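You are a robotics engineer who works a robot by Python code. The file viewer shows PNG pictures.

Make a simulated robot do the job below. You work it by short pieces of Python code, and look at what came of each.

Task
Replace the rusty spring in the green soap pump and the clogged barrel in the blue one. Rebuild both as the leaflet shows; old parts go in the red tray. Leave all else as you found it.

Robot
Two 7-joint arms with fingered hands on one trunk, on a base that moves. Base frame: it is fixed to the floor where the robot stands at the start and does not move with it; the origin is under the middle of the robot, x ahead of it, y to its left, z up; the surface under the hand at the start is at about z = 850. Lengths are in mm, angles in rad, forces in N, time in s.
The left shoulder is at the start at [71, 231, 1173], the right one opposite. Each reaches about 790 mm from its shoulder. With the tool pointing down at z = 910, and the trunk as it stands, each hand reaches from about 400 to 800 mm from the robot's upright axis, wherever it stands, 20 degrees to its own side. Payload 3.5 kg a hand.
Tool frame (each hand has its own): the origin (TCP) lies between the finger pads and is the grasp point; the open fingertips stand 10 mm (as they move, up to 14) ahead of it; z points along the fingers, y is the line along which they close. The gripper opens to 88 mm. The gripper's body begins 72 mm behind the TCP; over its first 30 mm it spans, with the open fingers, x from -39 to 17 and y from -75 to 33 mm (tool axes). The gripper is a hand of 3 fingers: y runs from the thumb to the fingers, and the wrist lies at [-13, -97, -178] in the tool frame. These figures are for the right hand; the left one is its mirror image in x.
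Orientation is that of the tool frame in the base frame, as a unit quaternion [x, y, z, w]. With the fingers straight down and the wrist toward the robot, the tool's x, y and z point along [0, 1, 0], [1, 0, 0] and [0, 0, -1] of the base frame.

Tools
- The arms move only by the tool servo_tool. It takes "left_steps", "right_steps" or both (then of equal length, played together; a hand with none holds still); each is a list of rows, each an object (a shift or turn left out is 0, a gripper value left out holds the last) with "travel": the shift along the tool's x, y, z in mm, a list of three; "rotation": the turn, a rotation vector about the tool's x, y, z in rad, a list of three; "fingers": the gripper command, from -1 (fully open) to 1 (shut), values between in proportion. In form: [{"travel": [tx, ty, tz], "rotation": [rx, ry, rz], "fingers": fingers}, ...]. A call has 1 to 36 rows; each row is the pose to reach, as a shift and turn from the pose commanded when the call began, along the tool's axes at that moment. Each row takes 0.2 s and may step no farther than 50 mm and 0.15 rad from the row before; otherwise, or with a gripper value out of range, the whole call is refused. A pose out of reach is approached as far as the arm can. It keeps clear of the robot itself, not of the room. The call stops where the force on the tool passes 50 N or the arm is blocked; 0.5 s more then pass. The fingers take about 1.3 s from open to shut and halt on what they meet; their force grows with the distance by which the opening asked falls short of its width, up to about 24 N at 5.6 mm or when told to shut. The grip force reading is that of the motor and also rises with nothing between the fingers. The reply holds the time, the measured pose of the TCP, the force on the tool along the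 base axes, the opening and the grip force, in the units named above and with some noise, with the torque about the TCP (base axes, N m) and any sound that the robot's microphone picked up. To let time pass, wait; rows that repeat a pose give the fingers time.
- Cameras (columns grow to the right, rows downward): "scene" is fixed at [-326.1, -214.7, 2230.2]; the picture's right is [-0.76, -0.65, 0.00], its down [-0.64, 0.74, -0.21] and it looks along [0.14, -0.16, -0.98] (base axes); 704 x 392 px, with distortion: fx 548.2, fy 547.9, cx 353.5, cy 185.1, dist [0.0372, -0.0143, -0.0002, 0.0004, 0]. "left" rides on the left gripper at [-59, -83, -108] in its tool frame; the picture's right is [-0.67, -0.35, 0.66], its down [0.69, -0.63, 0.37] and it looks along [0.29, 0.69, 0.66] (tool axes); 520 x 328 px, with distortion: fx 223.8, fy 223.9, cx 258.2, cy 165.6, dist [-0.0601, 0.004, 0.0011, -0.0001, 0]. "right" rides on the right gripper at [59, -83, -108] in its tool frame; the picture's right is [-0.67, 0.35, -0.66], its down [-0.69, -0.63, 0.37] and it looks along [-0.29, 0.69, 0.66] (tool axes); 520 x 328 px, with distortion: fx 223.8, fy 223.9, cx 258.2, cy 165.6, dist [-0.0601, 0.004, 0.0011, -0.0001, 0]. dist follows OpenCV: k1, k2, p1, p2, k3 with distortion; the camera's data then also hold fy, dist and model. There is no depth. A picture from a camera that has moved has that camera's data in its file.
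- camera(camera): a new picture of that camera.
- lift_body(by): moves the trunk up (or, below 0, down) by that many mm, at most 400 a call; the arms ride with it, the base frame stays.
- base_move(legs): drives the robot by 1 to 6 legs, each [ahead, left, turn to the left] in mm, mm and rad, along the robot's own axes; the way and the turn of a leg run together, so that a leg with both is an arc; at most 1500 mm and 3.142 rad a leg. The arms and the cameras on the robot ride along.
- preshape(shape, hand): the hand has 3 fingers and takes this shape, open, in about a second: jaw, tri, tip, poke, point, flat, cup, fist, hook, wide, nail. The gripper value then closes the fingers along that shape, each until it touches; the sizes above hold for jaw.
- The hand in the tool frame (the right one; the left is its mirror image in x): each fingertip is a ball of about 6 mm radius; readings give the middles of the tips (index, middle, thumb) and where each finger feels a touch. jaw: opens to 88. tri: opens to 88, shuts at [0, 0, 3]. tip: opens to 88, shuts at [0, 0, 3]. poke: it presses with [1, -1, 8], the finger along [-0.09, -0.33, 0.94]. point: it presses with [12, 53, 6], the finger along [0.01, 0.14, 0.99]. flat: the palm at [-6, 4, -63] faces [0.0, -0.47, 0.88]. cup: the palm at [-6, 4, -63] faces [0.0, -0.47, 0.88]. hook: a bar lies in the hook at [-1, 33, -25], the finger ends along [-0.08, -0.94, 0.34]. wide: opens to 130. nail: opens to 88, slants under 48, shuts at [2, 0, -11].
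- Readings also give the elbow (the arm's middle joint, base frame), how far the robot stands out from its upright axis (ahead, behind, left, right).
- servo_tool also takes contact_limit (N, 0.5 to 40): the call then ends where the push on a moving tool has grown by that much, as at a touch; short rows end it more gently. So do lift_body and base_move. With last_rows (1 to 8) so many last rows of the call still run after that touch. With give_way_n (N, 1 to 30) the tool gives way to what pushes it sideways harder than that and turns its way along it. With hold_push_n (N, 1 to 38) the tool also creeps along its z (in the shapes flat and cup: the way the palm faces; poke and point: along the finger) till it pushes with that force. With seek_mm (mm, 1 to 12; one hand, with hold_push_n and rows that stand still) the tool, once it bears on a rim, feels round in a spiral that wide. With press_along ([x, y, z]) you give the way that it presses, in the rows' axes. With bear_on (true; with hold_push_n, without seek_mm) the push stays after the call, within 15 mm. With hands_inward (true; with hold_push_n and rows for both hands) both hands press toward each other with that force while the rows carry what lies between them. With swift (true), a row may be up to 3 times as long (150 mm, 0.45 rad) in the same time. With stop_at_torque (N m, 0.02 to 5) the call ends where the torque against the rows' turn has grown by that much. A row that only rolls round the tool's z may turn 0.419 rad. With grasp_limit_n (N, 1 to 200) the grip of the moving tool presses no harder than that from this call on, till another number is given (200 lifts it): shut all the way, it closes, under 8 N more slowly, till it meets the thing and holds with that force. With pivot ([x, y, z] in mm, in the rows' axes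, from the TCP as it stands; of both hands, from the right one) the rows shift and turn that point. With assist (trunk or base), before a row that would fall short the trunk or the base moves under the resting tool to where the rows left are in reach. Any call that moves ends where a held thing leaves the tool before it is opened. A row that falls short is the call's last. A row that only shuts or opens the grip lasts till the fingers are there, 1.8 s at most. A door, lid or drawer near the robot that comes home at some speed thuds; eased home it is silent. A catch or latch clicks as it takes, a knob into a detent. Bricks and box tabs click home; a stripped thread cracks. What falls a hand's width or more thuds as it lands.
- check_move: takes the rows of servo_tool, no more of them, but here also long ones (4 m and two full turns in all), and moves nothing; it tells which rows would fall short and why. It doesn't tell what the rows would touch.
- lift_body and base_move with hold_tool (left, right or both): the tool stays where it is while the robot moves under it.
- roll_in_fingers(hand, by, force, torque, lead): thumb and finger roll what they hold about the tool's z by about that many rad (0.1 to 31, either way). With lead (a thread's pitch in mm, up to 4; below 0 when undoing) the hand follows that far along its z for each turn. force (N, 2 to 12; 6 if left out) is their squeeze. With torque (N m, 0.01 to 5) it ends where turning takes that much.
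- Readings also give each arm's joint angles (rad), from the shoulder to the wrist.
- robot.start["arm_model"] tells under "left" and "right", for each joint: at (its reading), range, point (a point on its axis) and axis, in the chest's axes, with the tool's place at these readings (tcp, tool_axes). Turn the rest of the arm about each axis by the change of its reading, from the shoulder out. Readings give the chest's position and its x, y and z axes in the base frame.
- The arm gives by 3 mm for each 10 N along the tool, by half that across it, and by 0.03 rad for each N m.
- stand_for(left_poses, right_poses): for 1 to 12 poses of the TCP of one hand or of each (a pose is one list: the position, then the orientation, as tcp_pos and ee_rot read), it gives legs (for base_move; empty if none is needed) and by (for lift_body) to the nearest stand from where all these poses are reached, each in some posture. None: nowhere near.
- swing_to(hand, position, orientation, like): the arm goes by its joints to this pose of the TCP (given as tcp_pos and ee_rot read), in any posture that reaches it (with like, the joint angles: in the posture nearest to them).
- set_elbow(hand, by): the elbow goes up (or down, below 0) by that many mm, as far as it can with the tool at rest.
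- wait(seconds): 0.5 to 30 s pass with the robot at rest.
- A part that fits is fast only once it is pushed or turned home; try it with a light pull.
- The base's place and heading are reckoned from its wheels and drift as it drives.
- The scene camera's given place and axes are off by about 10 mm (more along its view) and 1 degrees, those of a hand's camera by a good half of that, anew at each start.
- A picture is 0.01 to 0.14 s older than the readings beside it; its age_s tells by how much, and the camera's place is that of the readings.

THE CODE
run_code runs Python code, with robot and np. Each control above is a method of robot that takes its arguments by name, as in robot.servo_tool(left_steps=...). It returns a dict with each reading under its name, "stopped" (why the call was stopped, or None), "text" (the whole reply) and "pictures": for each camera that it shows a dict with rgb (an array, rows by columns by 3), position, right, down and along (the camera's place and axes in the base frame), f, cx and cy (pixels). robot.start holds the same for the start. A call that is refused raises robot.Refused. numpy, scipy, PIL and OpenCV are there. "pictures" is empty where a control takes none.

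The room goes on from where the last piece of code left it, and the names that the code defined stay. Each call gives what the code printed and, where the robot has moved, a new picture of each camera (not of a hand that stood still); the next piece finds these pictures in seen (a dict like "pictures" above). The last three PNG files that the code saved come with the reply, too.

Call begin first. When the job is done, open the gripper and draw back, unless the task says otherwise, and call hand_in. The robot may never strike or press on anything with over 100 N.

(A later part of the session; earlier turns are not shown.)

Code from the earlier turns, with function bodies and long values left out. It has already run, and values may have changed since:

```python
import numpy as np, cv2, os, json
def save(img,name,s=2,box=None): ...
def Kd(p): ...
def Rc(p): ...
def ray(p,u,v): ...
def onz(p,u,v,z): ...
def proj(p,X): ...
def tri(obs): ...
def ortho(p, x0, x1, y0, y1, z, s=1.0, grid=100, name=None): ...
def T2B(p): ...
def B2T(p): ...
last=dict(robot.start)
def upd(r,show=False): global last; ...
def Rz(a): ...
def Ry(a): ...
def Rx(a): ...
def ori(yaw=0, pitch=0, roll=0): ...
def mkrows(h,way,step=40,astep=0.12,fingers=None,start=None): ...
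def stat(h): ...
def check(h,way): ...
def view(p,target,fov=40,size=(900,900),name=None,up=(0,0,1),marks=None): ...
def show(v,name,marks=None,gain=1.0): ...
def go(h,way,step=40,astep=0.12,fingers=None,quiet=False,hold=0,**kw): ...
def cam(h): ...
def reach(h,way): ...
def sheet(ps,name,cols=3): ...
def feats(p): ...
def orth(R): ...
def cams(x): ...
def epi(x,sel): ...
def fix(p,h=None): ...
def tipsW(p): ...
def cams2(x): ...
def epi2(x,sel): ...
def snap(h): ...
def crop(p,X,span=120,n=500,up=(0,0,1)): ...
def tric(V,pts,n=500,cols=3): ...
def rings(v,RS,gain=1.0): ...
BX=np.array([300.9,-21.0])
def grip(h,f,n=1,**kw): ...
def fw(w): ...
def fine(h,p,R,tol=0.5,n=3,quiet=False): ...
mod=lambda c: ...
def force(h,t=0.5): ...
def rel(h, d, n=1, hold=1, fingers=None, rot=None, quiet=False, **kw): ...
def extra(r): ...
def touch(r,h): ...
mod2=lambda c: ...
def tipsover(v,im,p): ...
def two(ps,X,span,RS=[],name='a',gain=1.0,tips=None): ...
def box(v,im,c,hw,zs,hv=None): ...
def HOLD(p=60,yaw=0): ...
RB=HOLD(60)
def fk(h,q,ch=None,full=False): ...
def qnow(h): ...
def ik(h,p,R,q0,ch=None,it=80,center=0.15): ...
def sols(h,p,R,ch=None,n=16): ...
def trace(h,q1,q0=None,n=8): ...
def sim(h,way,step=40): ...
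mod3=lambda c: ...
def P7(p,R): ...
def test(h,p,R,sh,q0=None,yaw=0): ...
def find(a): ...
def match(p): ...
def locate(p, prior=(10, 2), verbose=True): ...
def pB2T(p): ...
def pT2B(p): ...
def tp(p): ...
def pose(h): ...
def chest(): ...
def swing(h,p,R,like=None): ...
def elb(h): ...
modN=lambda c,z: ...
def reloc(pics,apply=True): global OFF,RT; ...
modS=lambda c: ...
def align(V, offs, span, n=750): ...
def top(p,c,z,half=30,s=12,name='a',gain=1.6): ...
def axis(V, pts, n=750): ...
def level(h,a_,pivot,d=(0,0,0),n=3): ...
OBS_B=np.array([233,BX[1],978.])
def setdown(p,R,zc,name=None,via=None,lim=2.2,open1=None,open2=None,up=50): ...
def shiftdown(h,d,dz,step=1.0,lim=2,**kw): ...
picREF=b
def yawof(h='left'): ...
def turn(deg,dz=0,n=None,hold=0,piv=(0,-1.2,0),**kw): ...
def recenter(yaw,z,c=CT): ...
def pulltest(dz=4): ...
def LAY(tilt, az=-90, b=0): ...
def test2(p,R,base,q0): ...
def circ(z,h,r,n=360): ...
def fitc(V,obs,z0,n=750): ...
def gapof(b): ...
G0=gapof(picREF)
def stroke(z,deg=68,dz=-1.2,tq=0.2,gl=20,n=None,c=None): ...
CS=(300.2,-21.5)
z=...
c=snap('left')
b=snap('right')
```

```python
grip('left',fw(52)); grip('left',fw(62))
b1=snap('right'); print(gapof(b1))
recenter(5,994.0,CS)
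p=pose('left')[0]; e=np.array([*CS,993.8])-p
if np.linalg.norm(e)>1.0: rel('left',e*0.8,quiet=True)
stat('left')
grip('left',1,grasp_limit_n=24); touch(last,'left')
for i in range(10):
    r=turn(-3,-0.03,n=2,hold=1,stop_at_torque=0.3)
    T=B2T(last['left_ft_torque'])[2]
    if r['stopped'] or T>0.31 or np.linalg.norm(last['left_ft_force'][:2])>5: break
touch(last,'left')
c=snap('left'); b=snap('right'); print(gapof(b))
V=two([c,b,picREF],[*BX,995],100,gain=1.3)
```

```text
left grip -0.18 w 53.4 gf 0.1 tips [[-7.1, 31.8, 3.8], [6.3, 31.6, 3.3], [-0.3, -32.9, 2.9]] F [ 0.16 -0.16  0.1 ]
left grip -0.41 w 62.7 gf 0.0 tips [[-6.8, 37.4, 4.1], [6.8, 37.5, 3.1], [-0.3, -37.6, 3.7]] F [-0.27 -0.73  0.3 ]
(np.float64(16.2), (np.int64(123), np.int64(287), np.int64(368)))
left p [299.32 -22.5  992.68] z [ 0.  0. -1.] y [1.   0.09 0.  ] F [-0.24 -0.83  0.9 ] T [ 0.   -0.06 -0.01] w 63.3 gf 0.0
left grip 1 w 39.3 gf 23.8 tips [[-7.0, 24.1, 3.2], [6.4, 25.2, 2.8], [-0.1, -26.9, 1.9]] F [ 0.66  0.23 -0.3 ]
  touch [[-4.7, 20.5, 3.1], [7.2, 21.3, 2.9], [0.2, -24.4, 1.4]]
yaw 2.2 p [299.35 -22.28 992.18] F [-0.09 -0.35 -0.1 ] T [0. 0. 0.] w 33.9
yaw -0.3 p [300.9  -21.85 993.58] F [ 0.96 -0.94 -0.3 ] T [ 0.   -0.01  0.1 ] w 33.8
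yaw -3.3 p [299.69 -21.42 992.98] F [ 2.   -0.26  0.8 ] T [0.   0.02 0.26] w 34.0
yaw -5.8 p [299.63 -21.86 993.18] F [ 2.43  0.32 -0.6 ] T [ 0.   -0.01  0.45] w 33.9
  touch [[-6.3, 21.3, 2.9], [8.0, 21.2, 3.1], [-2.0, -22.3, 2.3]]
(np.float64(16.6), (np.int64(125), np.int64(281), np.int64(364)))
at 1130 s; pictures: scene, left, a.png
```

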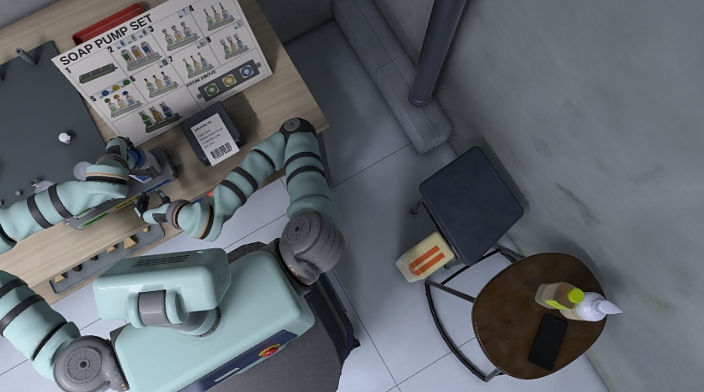

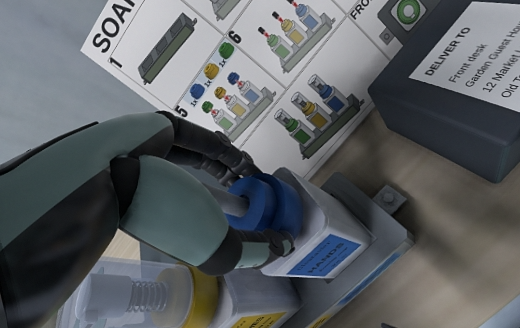

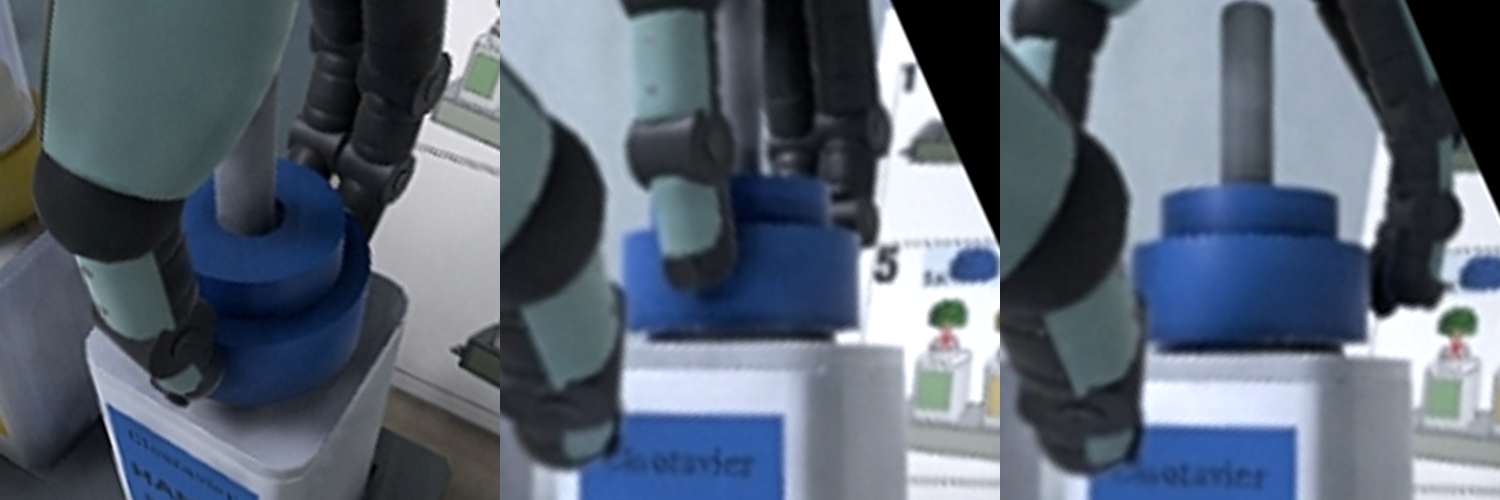

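```python
r=turn(2.5,0,n=1)
grip('left',fw(44)); grip('left',fw(52)); grip('left',fw(62))
recenter(-30,995,CS)
rel('left',[0,0,85],n=8,contact_limit=4)
c=snap('left'); b=snap('right'); print(gapof(b),G0)
V=two([b,picREF],[*BX,1005],110,gain=1.3)
two([c],[*BX,1005],130,gain=1.3,name='b')
```

```text
yaw -3.6 p [299.61 -22.4  992.88] F [ 2.07 -1.08  0.5 ] T [ 0.01 -0.03  0.53] w 33.6
left grip 0.0 w 46.6 gf 0.1 tips [[-6.6, 29.1, 3.1], [6.7, 29.9, 4.4], [-1.3, -30.8, 2.8]] F [ 0.61 -0.53 -0.1 ]
left grip -0.18 w 52.0 gf 0.1 tips [[-7.1, 30.8, 3.2], [7.0, 32.0, 3.3], [-0.3, -32.5, 2.9]] F [-0.34 -0.54 -0.3 ]
left grip -0.41 w 62.1 gf 0.1 tips [[-6.6, 37.2, 2.8], [7.7, 36.3, 3.7], [-0.1, -38.1, 3.0]] F [ 1.08 -0.68 -1.1 ]
left p [ 300.64  -21.72 1081.18] z [ 0.  0. -1.] y [ 0.87 -0.5   0.  ] F [ 0.07 -0.82  0.  ] T [-0.    0.01  0.01] w 62.5 gf 0.0
(np.float64(16.2), (np.int64(125), np.int64(287), np.int64(368))) (np.float64(15.6), (np.int64(133), np.int64(298), np.int64(376)))
at 1139 s; pictures: scene, left, a.png, b.png
```

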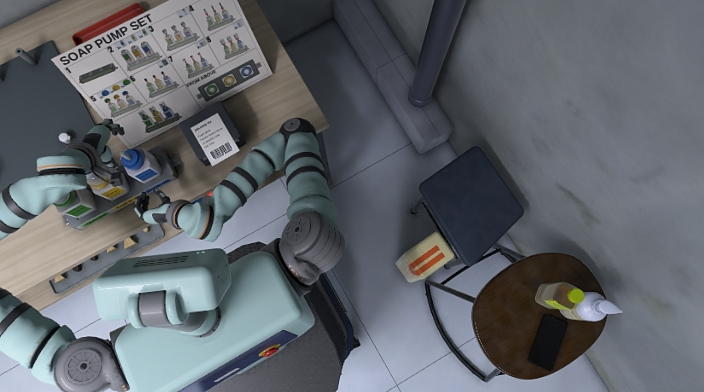

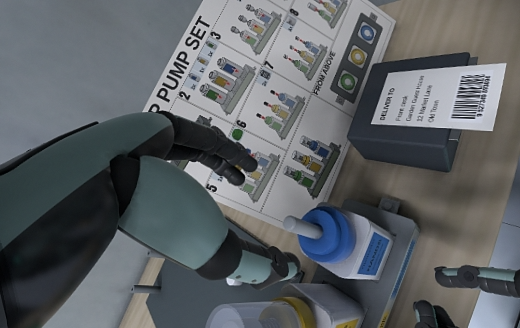

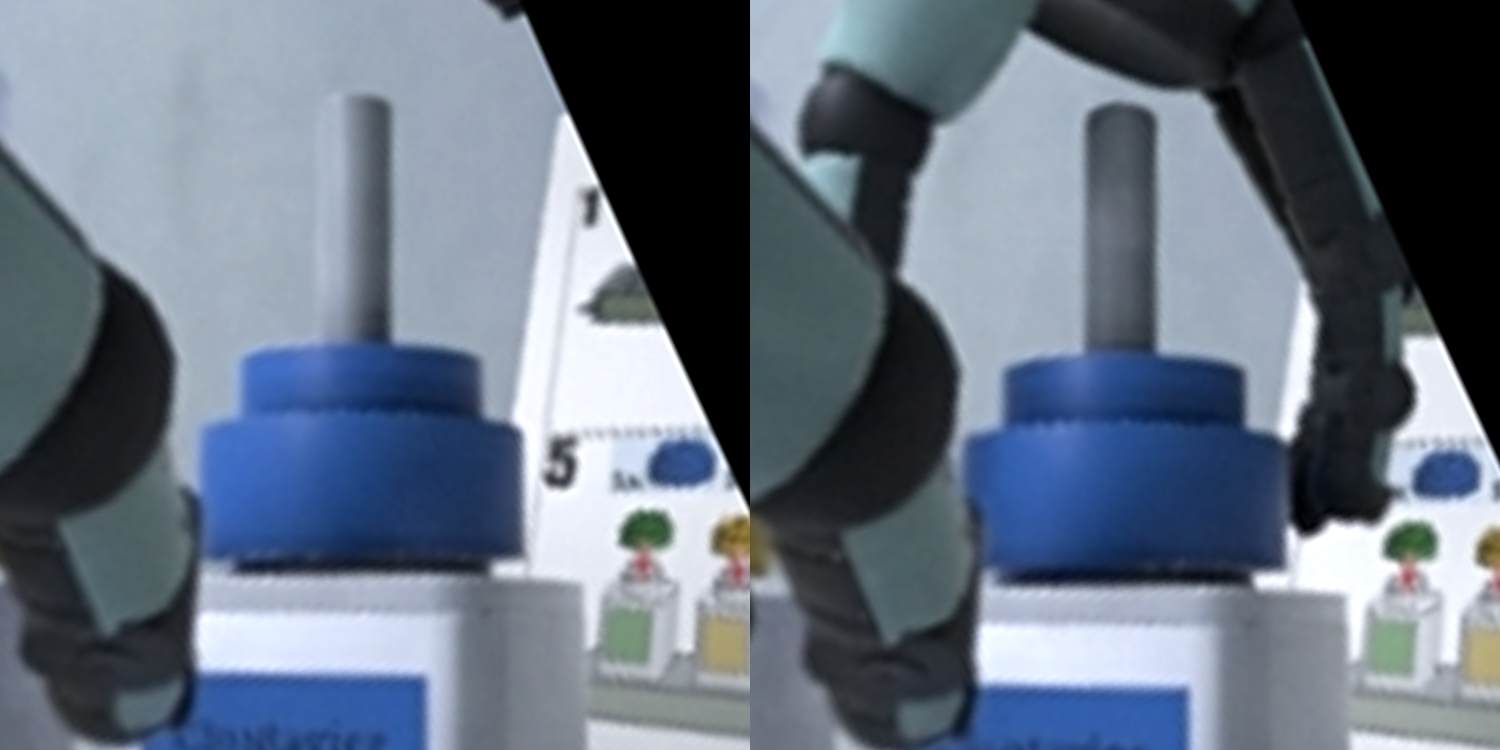

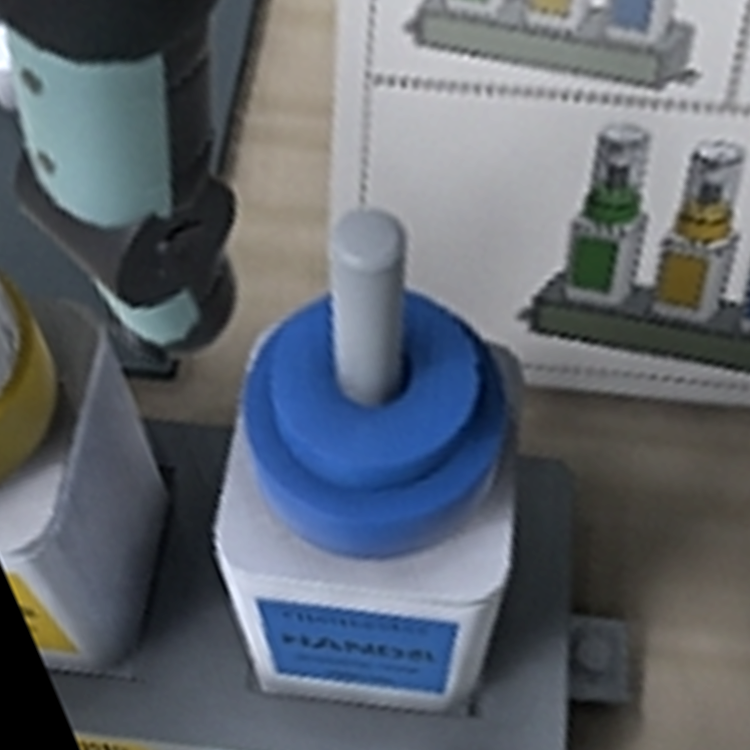

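```python
go('right',(np.array(OBS_B),RB),step=10,hold=1)
RS_=ori(-60)
w=[([300.5,-21,1108],ori(-35)),([400,70,1110],ori(-50)),([415,243.5,1100],RS_),([415,243.5,935],RS_)]
print(reach('left',w+[([415,243.5,872],RS_)]))
go('left',w,step=35,fingers=fw(35),quiet=True)
fine('left',np.array([415,243.5,918]),RS_)
c=snap('left')
two([c],[415,243.5,875],70,gain=1.8,name='b')
top(c,(415,243.5),884,half=25,s=14,gain=2.2)
```

```text
right p [232.98 -20.87 978.28] z [ 0.87  0.   -0.5 ] y [-0.  1. -0.] F [ 0.42 -0.59  0.2 ] T [ 0.01  0.01 -0.01] w 14.1 gf 0.1
   err 0.3 mm 0.2 deg
True
left p [419.39 242.8  936.38] z [ 0. -0. -1.] y [ 0.5  -0.87  0.  ] F [-0.41 -0.35 -0.5 ] T [ 0.01 -0.01 -0.01] w 35.5 gf 0.0
   err 4.7 mm 0.2 deg
left p [413.57 245.53 917.18] z [-0. -0. -1.] y [ 0.5  -0.87  0.  ] F [ 0.54 -0.34  0.4 ] T [0.   0.   0.01] w 35.5 gf 0.0
at 1147 s; pictures: scene, right, left, b.png, a.png
```

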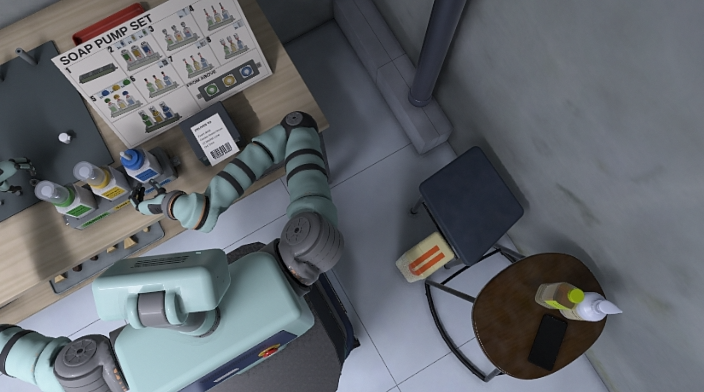

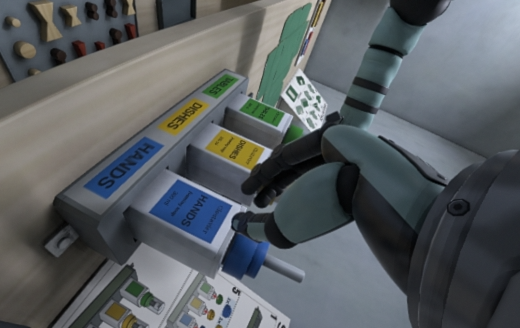

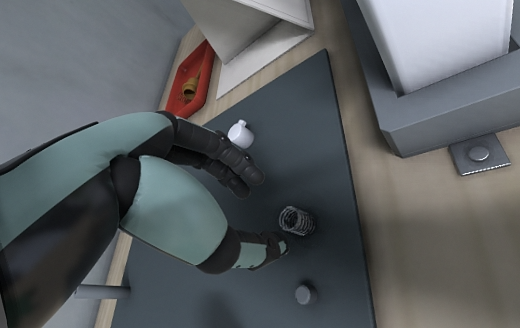

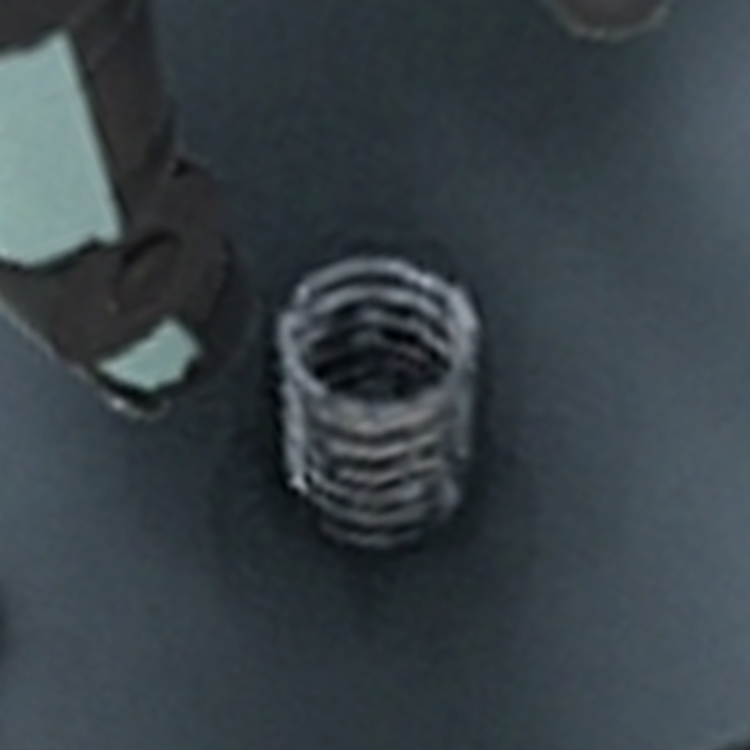

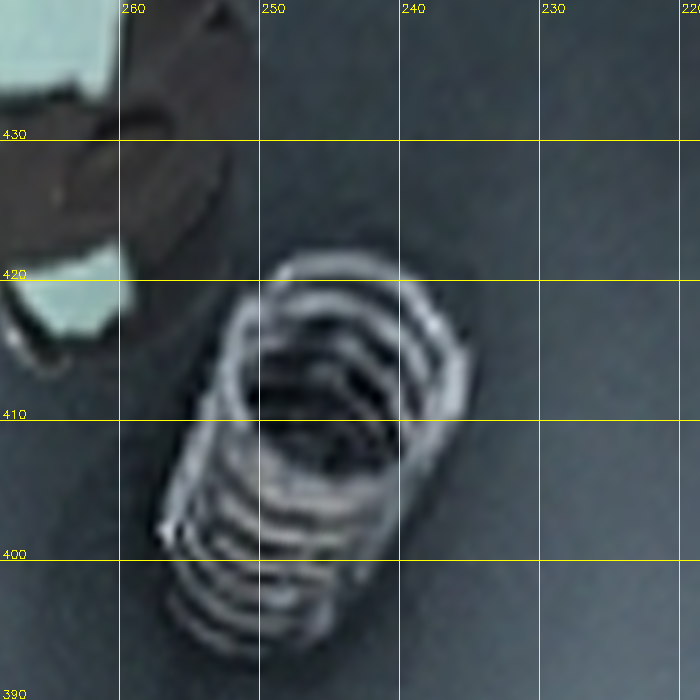

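```python
T=np.array([414.3,243.5])
q=pose('left')[0]
rel('left',[T[0]-q[0],T[1]-q[1],893-q[2]],n=4,contact_limit=3)
q=pose('left')[0]
rel('left',[T[0]-q[0],T[1]-q[1],874.5-q[2]],n=5,contact_limit=2)
c=snap('left')
grip('left',1,grasp_limit_n=6); touch(last,'left'); stat('left')
ZS=pose('left')[0][2]
c2=snap('left')
two([c,c2],[*T,875],70,gain=1.8)
```

```text
left p [414.01 241.23 892.58] z [-0. -0. -1.] y [ 0.5  -0.87  0.  ] F [0.66 0.23 0.6 ] T [ 0.03 -0.04  0.02] w 35.5 gf 0.0
left p [412.6  244.66 874.28] z [-0. -0. -1.] y [ 0.5  -0.87  0.  ] F [-0.21 -0.92  0.5 ] T [ 0.    0.   -0.02] w 35.5 gf 0.0
left grip 1 w 13.9 gf 4.0 tips [[-7.5, 13.6, 3.2], [7.2, 11.4, 2.9], [-0.6, -13.3, 2.3]] F [ 1.05 -0.59  0.6 ]
  touch [[-5.1, 8.5, 3.4], [3.8, 7.6, 3.3], [0.0, -8.3, 1.8]]
left p [412.98 244.48 874.28] z [-0. -0. -1.] y [ 0.5  -0.87  0.  ] F [ 1.05 -0.59  0.6 ] T [-0.02 -0.01  0.01] w 13.9 gf 4.0
at 1152 s; pictures: scene, left, a.png
```

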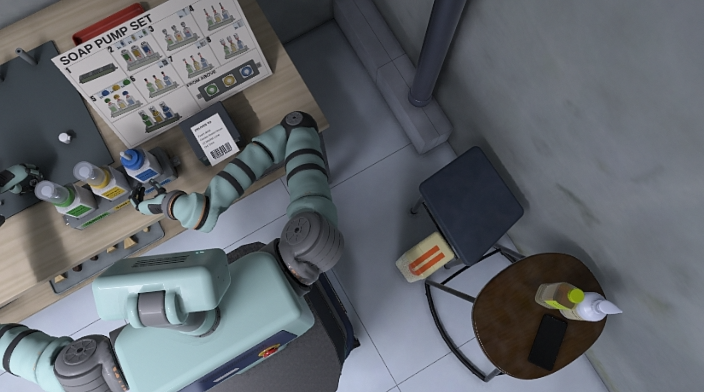

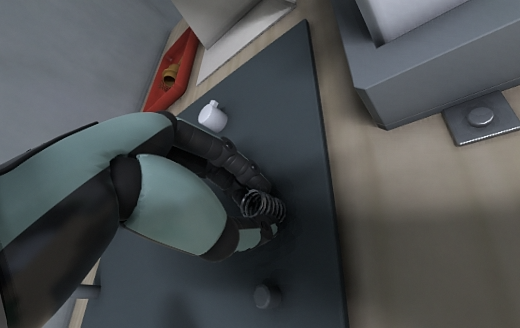

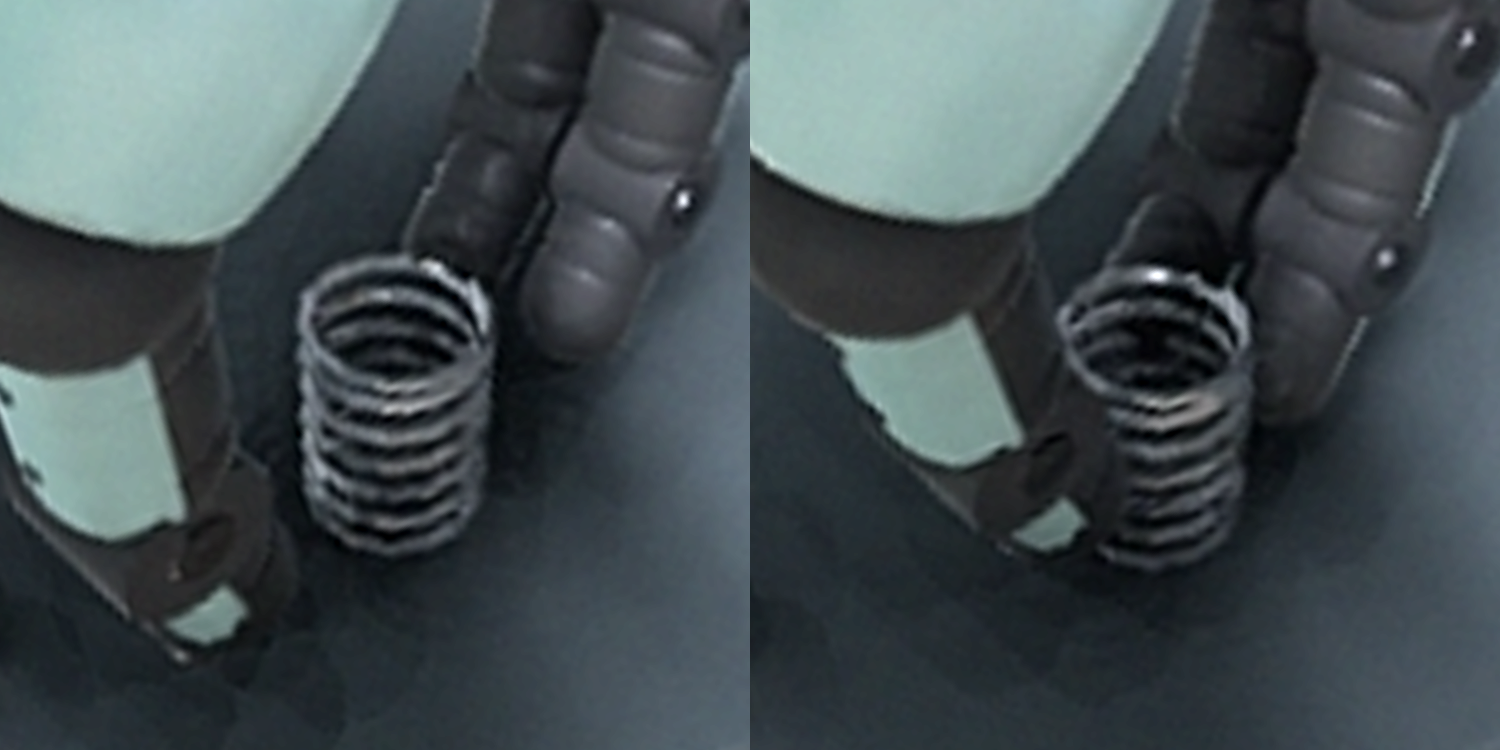

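```python
r=rel('left',[0,0,25],n=10,contact_limit=3)
assert not r['stopped']
touch(last,'left')
q=pose('left')[0]
w=[([q[0],q[1],1100],RS_),([400,70,1112],RS_),([300.5,-21,1110],RS_)]
go('left',w,step=35,quiet=True)
go('left',([300.5,-21,1085],RS_),step=12,hold=1,quiet=True)
q=pose('left')[0]
rel('left',[300.5-q[0],-21-q[1],1068-q[2]],n=4,contact_limit=2)
c=snap('left'); b=snap('right')
V=two([c,b],[*BX,1050],80,gain=1.3)
```

```text
left p [413.37 245.78 900.08] z [-0. -0. -1.] y [ 0.5  -0.87  0.  ] F [ 0.5   0.39 -0.2 ] T [0.   0.02 0.01] w 13.7 gf 4.3
  touch [[-4.3, 8.9, 2.9], [4.0, 6.9, 3.1], [0.0, -8.9, 1.3]]
left p [ 299.6   -23.89 1109.78] z [-0.  0. -1.] y [ 0.5  -0.87 -0.  ] F [ 0.26 -0.76 -0.3 ] T [-0.01 -0.03  0.01] w 12.5 gf 4.4
   err 3.0 mm 0.1 deg
left p [ 302.66  -19.32 1068.78] z [ 0.  0. -1.] y [ 0.5  -0.87  0.  ] F [ 0.12  0.25 -0.7 ] T [-0.02  0.03  0.  ] w 12.5 gf 4.4
at 1163 s; pictures: scene, left, a.png
```

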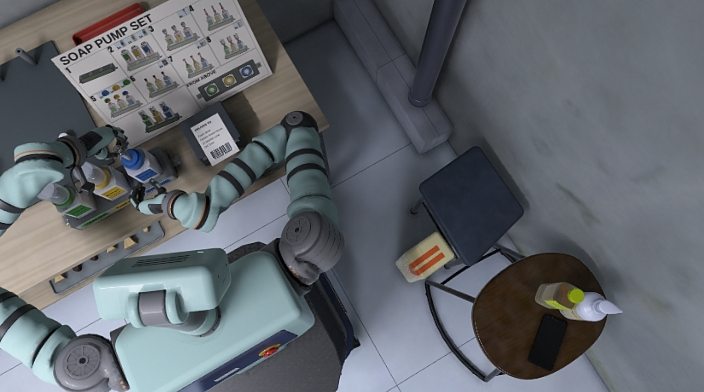

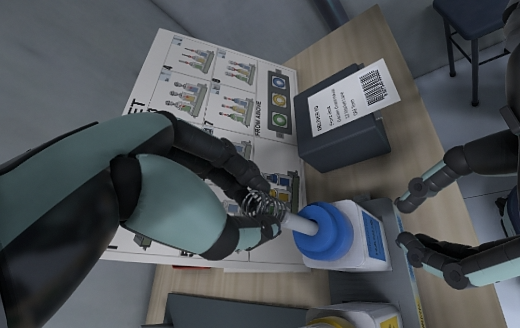

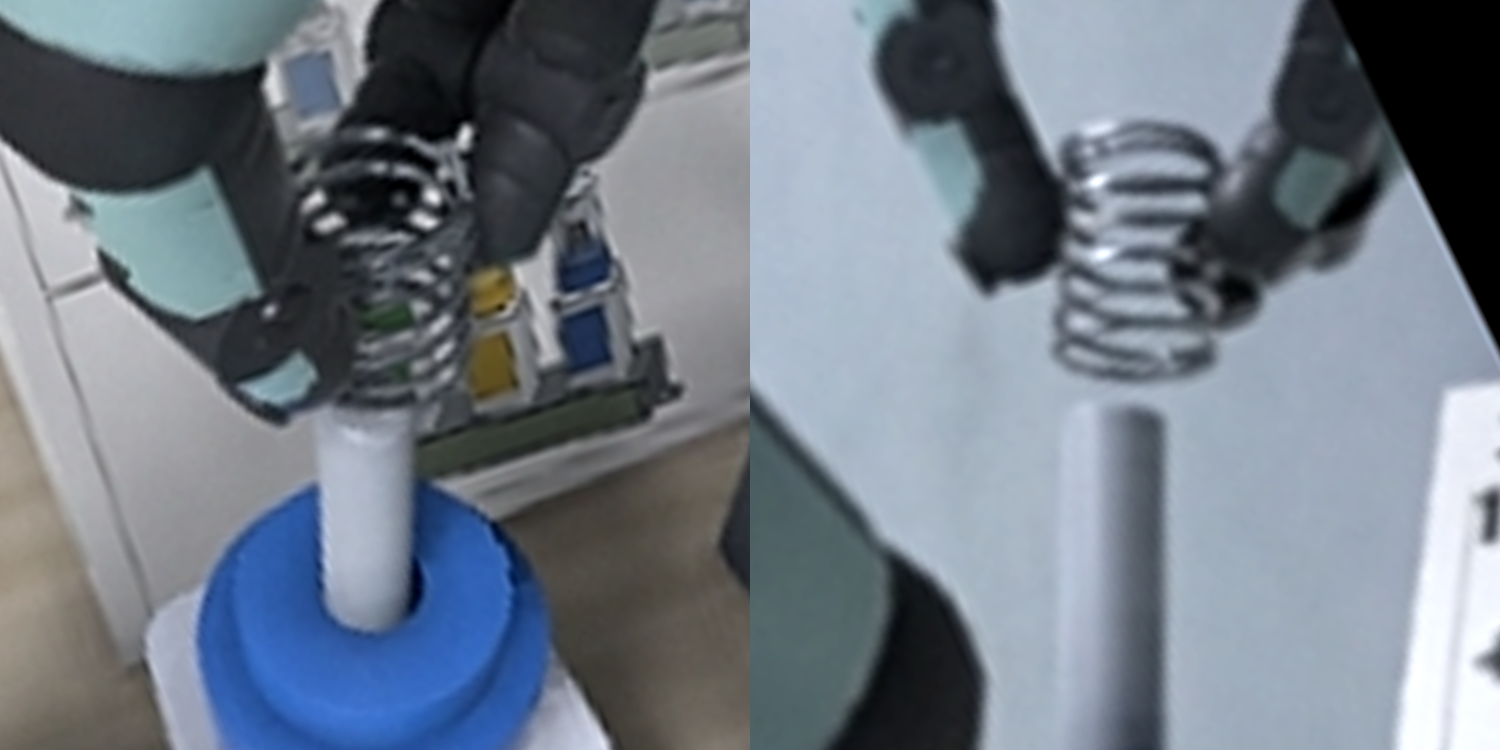

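```python
d=align(V,[16,22],80)
r=shiftdown('left',d,3,step=1.0,lim=1.5)
c=snap('left'); b=snap('right')
V=two([c,b],[*BX,1050],80,gain=1.3)
```

```text
shift [-0.77  2.23]
left p [ 301.52  -16.97 1065.78] z [-0.  0. -1.] y [ 0.5  -0.87 -0.  ] F [-0.95 -0.01 -0.1 ] T [-0.03  0.02  0.  ] w 11.9 gf 4.6
  F [-0.25 -0.16  0.16]
at 1165 s; pictures: scene, a.png
```

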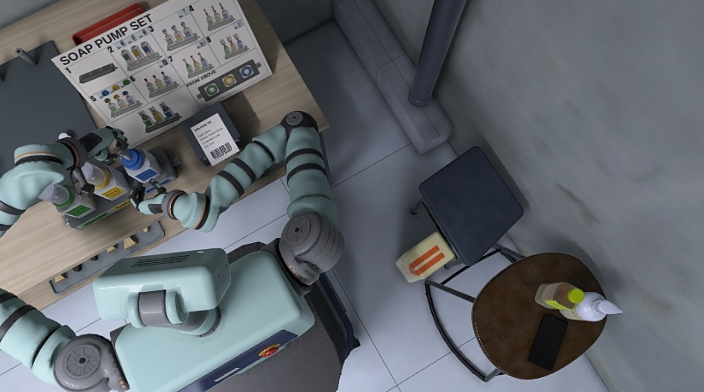

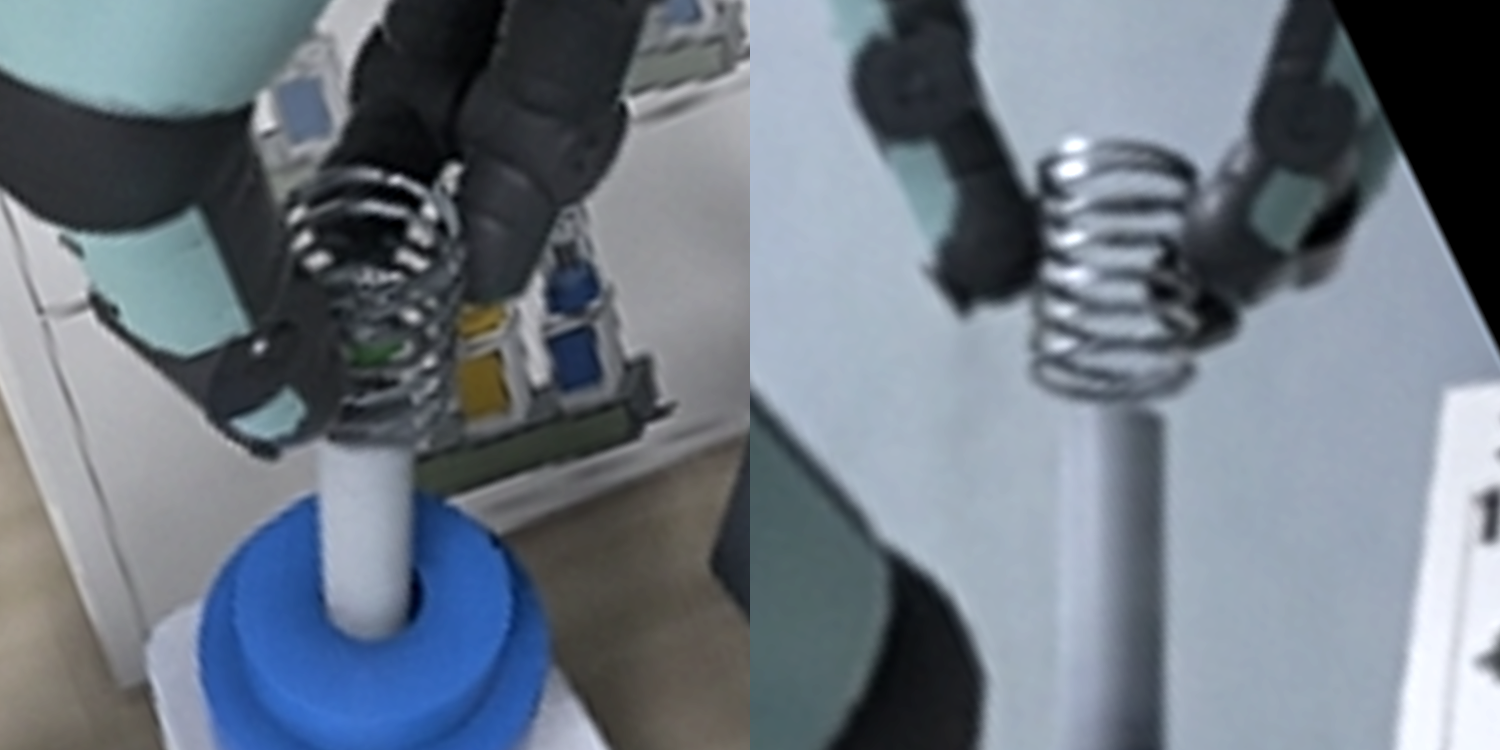

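```python
d=align(V,[4,0],80)
r=shiftdown('left',d,20,step=1.0,lim=1.5)
if not r['stopped']:
    r=shiftdown('left',(0,0),28,step=1.0,lim=1.6)
c=snap('left'); b=snap('right')
V=two([c,b],[*BX,1025],80,gain=1.3)
```

```text
shift [0.51 0.23]
left p [ 301.48  -16.56 1045.98] z [ 0.  0. -1.] y [ 0.5  -0.87  0.  ] F [ 1.13  0.4  -1.6 ] T [ 0.    0.   -0.03] w 11.9 gf 4.7
  F [-0.48 -0.29  0.25]
STOPPED: stopped in row 27 (left hand): the force on the tool changed by as much as was asked; the commanded pose now lies on the row's line, as far along as the tool got
left p [ 300.04  -17.27 1023.78] z [ 0.  0. -1.] y [ 0.5  -0.87  0.  ] F [-0.82 -0.39 -0.9 ] T [ 0.01  0.   -0.03] w 12.2 gf 5.6
  F [-0.03 -0.02  0.75]
at 1178 s; pictures: scene, left, a.png
```

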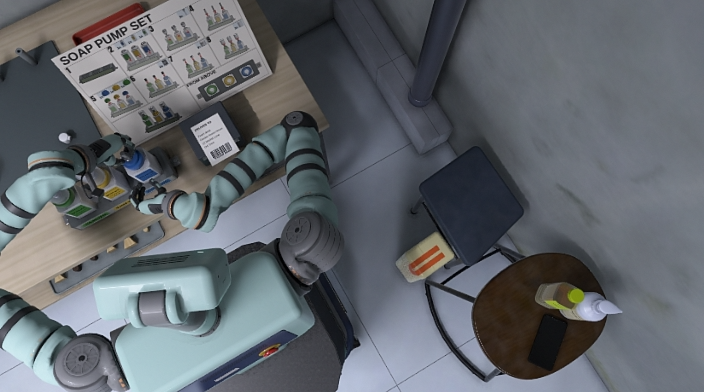

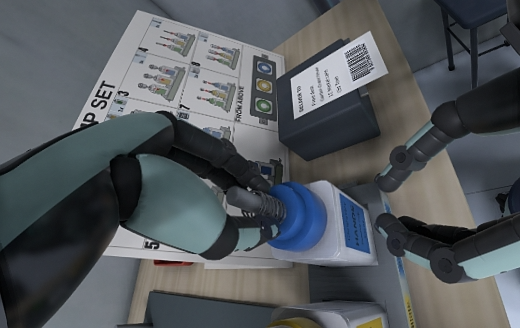

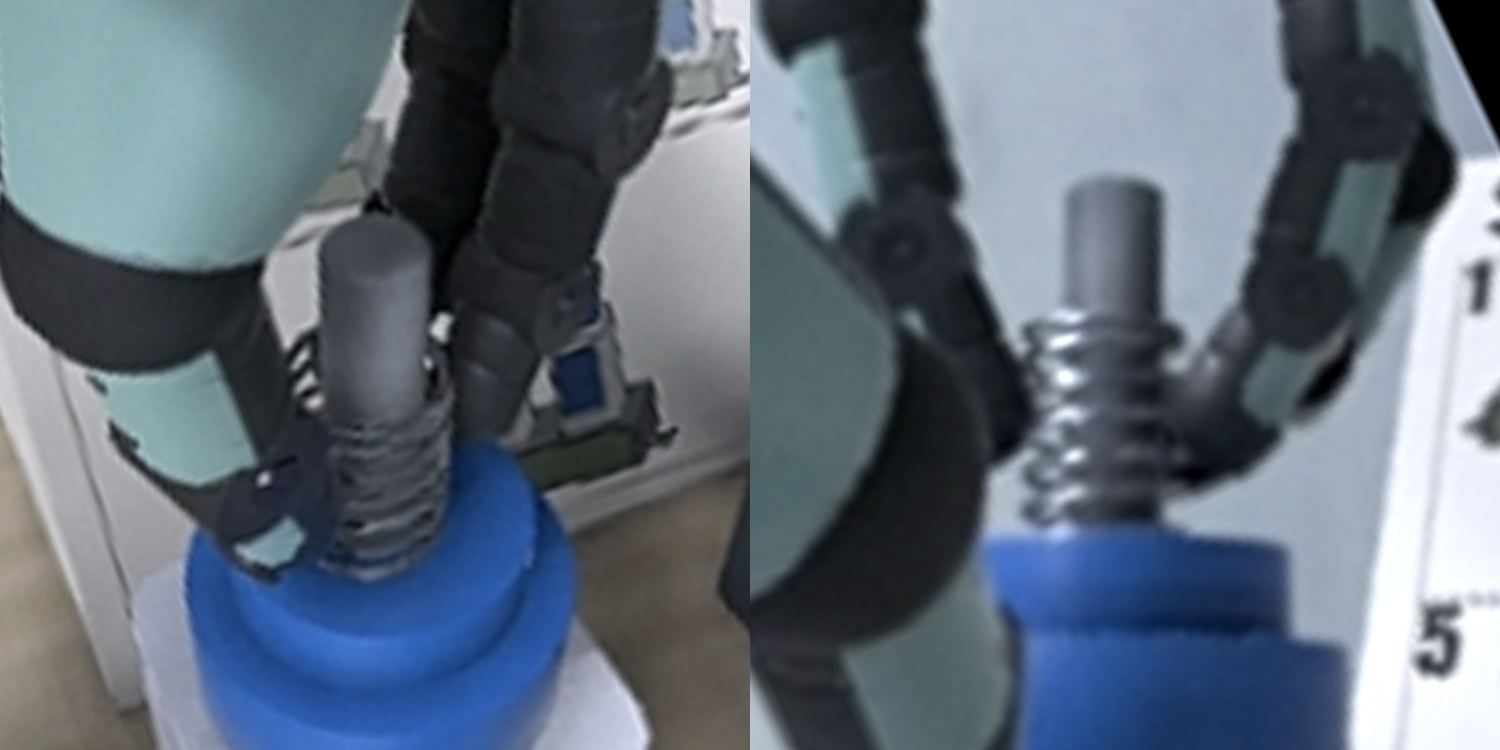

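```python
rel('left',[0.2,-1.5,0.2],n=2,contact_limit=2)
grip('left',fw(24)); grip('left',fw(42))
rel('left',[0,0,75],n=7,contact_limit=3)
c=snap('left'); b=snap('right')
V=two([c,b],[*BX,1020],90,gain=1.3,name='b')
RHp=ori(-40)
w=[([300.5,-21,1108],ori(-55)),([400,70,1110],ori(-45)),([489,131.5,1090],RHp),([489,131.5,930],RHp)]
print(reach('left',w+[([489,131.5,868],RHp)]))
go('left',w,step=35,quiet=True)
fine('left',np.array([489,131.5,912]),RHp)
c=snap('left')
top(c,(489,131.5),879,half=28,s=13,gain=1.5)
```

```text
left p [ 301.29  -18.42 1022.28] z [-0.  0. -1.] y [ 0.5  -0.87 -0.  ] F [-0.55  0.66  0.2 ] T [0.01 0.   0.  ] w 13.1 gf 4.2
left grip 0.45 w 23.4 gf 0.1 tips [[-7.1, 18.4, 4.0], [7.0, 17.9, 3.6], [-0.5, -18.4, 1.4]] F [-0.42  0.28  0.5 ]
left grip 0.05 w 40.8 gf 0.2 tips [[-6.5, 27.1, 3.9], [6.0, 27.5, 4.0], [-0.1, -26.6, 1.3]] F [ 0.07 -0.82  0.6 ]
left p [ 300.26  -19.42 1098.68] z [-0.  0. -1.] y [ 0.5  -0.87 -0.  ] F [-0.72 -0.36  0.6 ] T [-0.02 -0.01 -0.04] w 41.1 gf 0.0
True
left p [489.76 130.73 912.88] z [-0.  0. -1.] y [ 0.76 -0.65 -0.01] F [0.63 0.33 0.3 ] T [-0.01 -0.    0.  ] w 41.1 gf 0.1
at 1191 s; pictures: scene, left, b.png, a.png
```

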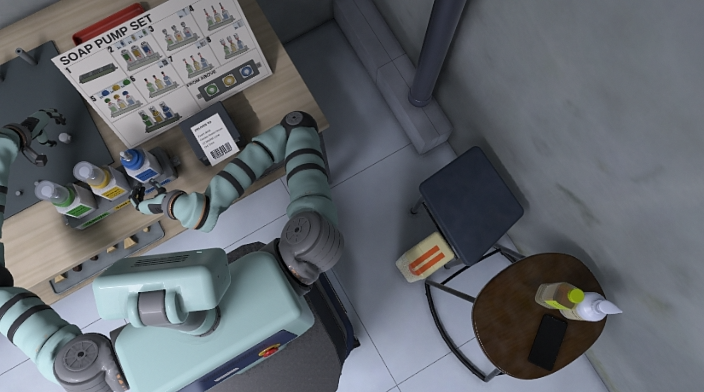

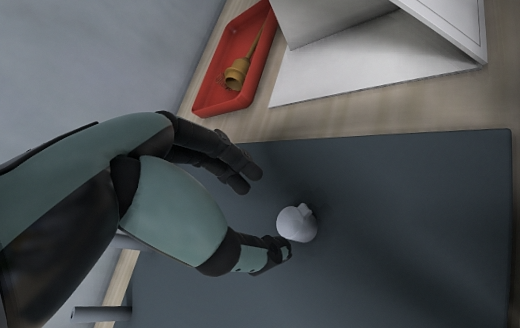

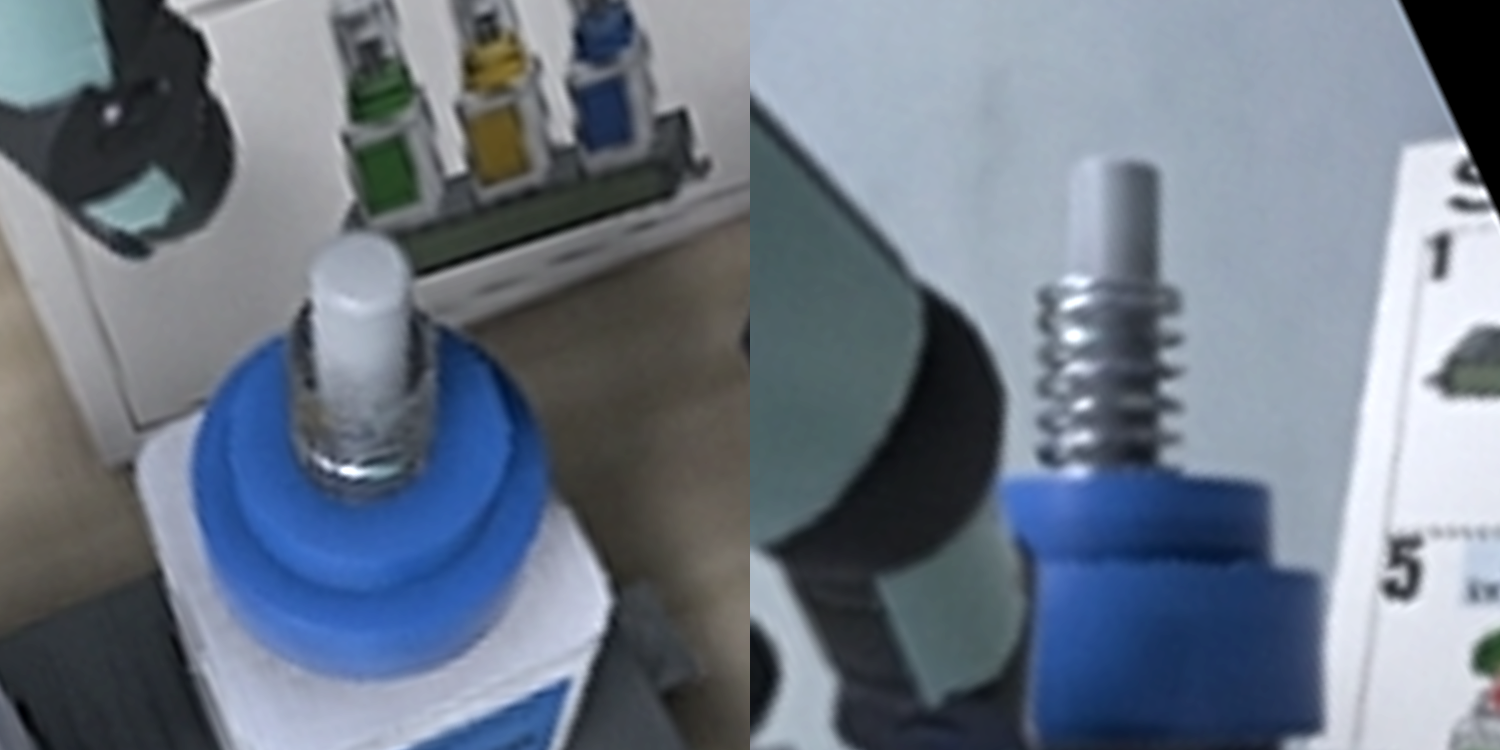

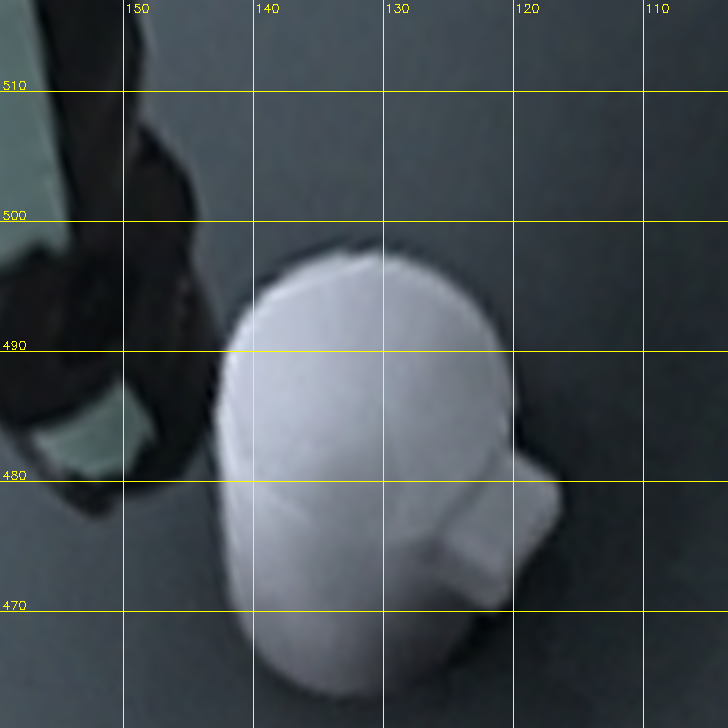

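```python
T=np.array([487.2,131.4])
q=pose('left')[0]
rel('left',[T[0]-q[0],T[1]-q[1],888-q[2]],n=4,contact_limit=3)
q=pose('left')[0]
rel('left',[(T[0]-q[0])*0.7,(T[1]-q[1])*0.7,870.8-q[2]],n=5,contact_limit=2)
c=snap('left')
top(c,T,879,half=28,s=13,gain=1.5,name='b')
two([c],[*T,870],70,gain=1.8)
```

```text
left p [485.74 131.02 887.18] z [-0.  0. -1.] y [ 0.76 -0.65 -0.01] F [ 0.92 -0.21  0.6 ] T [-0.01 -0.01 -0.01] w 41.1 gf 0.0
left p [488.24 131.15 872.08] z [-0.    0.01 -1.  ] y [ 0.76 -0.65 -0.01] F [ 0.22 -0.03  0.1 ] T [-0.02 -0.02 -0.01] w 41.1 gf 0.0
at 1194 s; pictures: scene, left, b.png, a.png
```

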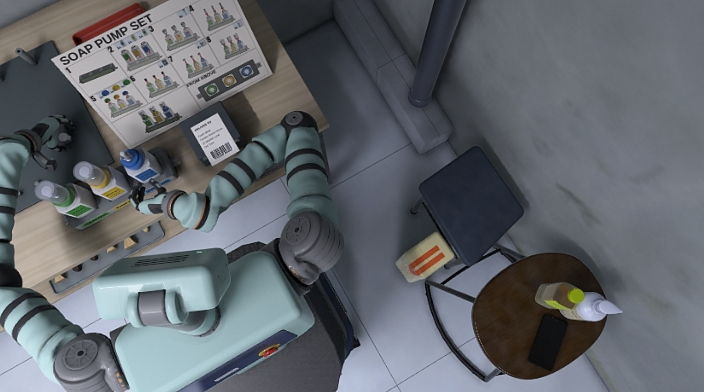

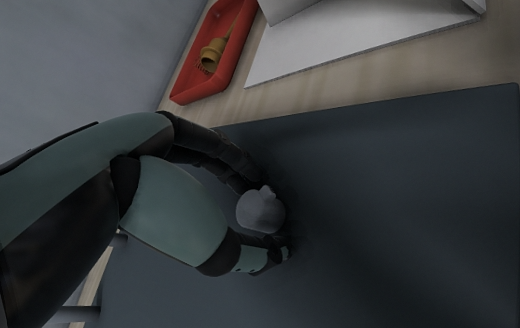

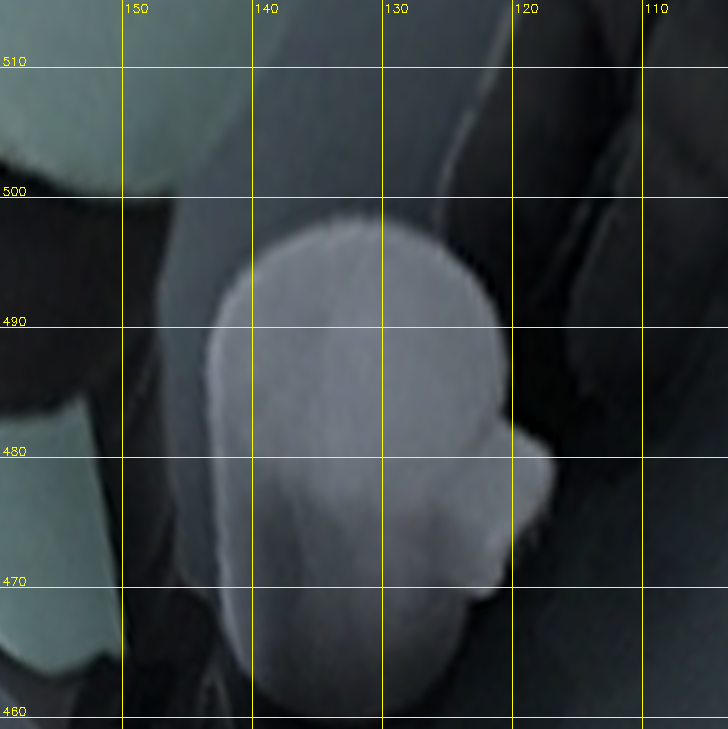

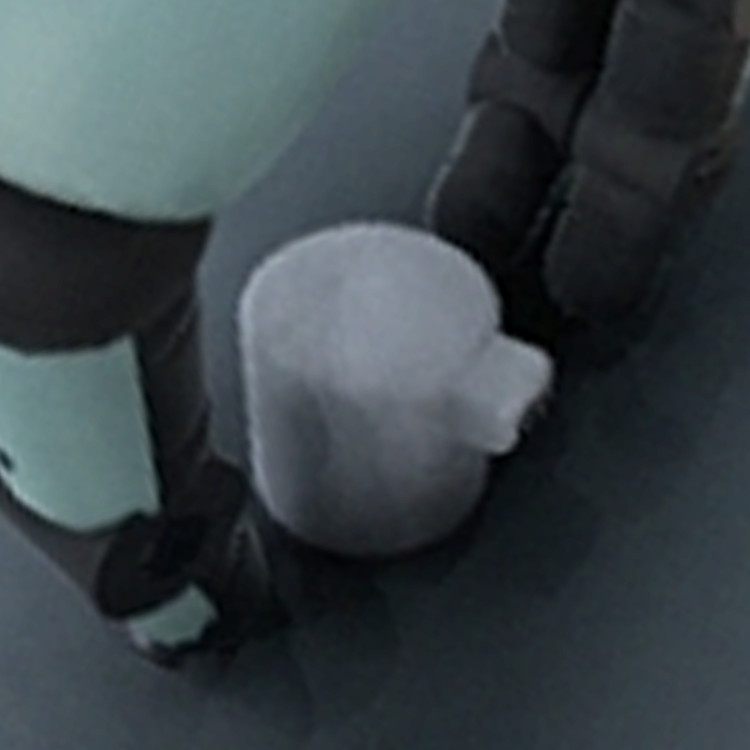

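```python
rel('left',[-0.6,0.4,-1.2],n=2,contact_limit=2)
grip('left',1,grasp_limit_n=10); touch(last,'left'); stat('left')
ZH=pose('left')[0][2]
r=rel('left',[0,0,25],n=5)
touch(last,'left')
c=snap('left'); q=pose('left')[0]
top(c,q[:2],q[2]+879-ZH,half=28,s=13,gain=1.5,name='b')
two([c],q,70,gain=1.8)
```

```text
left p [487.31 131.99 872.18] z [-0.    0.01 -1.  ] y [ 0.76 -0.65 -0.01] F [-0.37 -0.45 -0.4 ] T [0.   0.02 0.01] w 41.1 gf 0.1
left grip 1 w 15.1 gf 7.3 tips [[-8.0, 10.7, 3.0], [7.8, 10.7, 2.7], [-0.2, -17.9, 2.2]] F [-0.26  0.44 -0.7 ]
  touch [[-5.5, 7.8, 3.2], [5.6, 7.9, 3.2], [-0.8, -13.8, 1.7]]
left p [487.31 131.99 871.98] z [-0.    0.01 -1.  ] y [ 0.76 -0.65 -0.01] F [-0.26  0.44 -0.7 ] T [ 0.   -0.01 -0.02] w 15.1 gf 7.3
left p [485.4  132.6  896.68] z [-0.    0.01 -1.  ] y [ 0.76 -0.65 -0.01] F [0.08 1.3  0.  ] T [-0.02 -0.02  0.04] w 14.6 gf 10.4
  touch [[-4.6, 7.8, 2.3], [5.7, 7.4, 4.3], [-0.1, -13.1, 2.2]]
at 1199 s; pictures: scene, left, b.png, a.png
```

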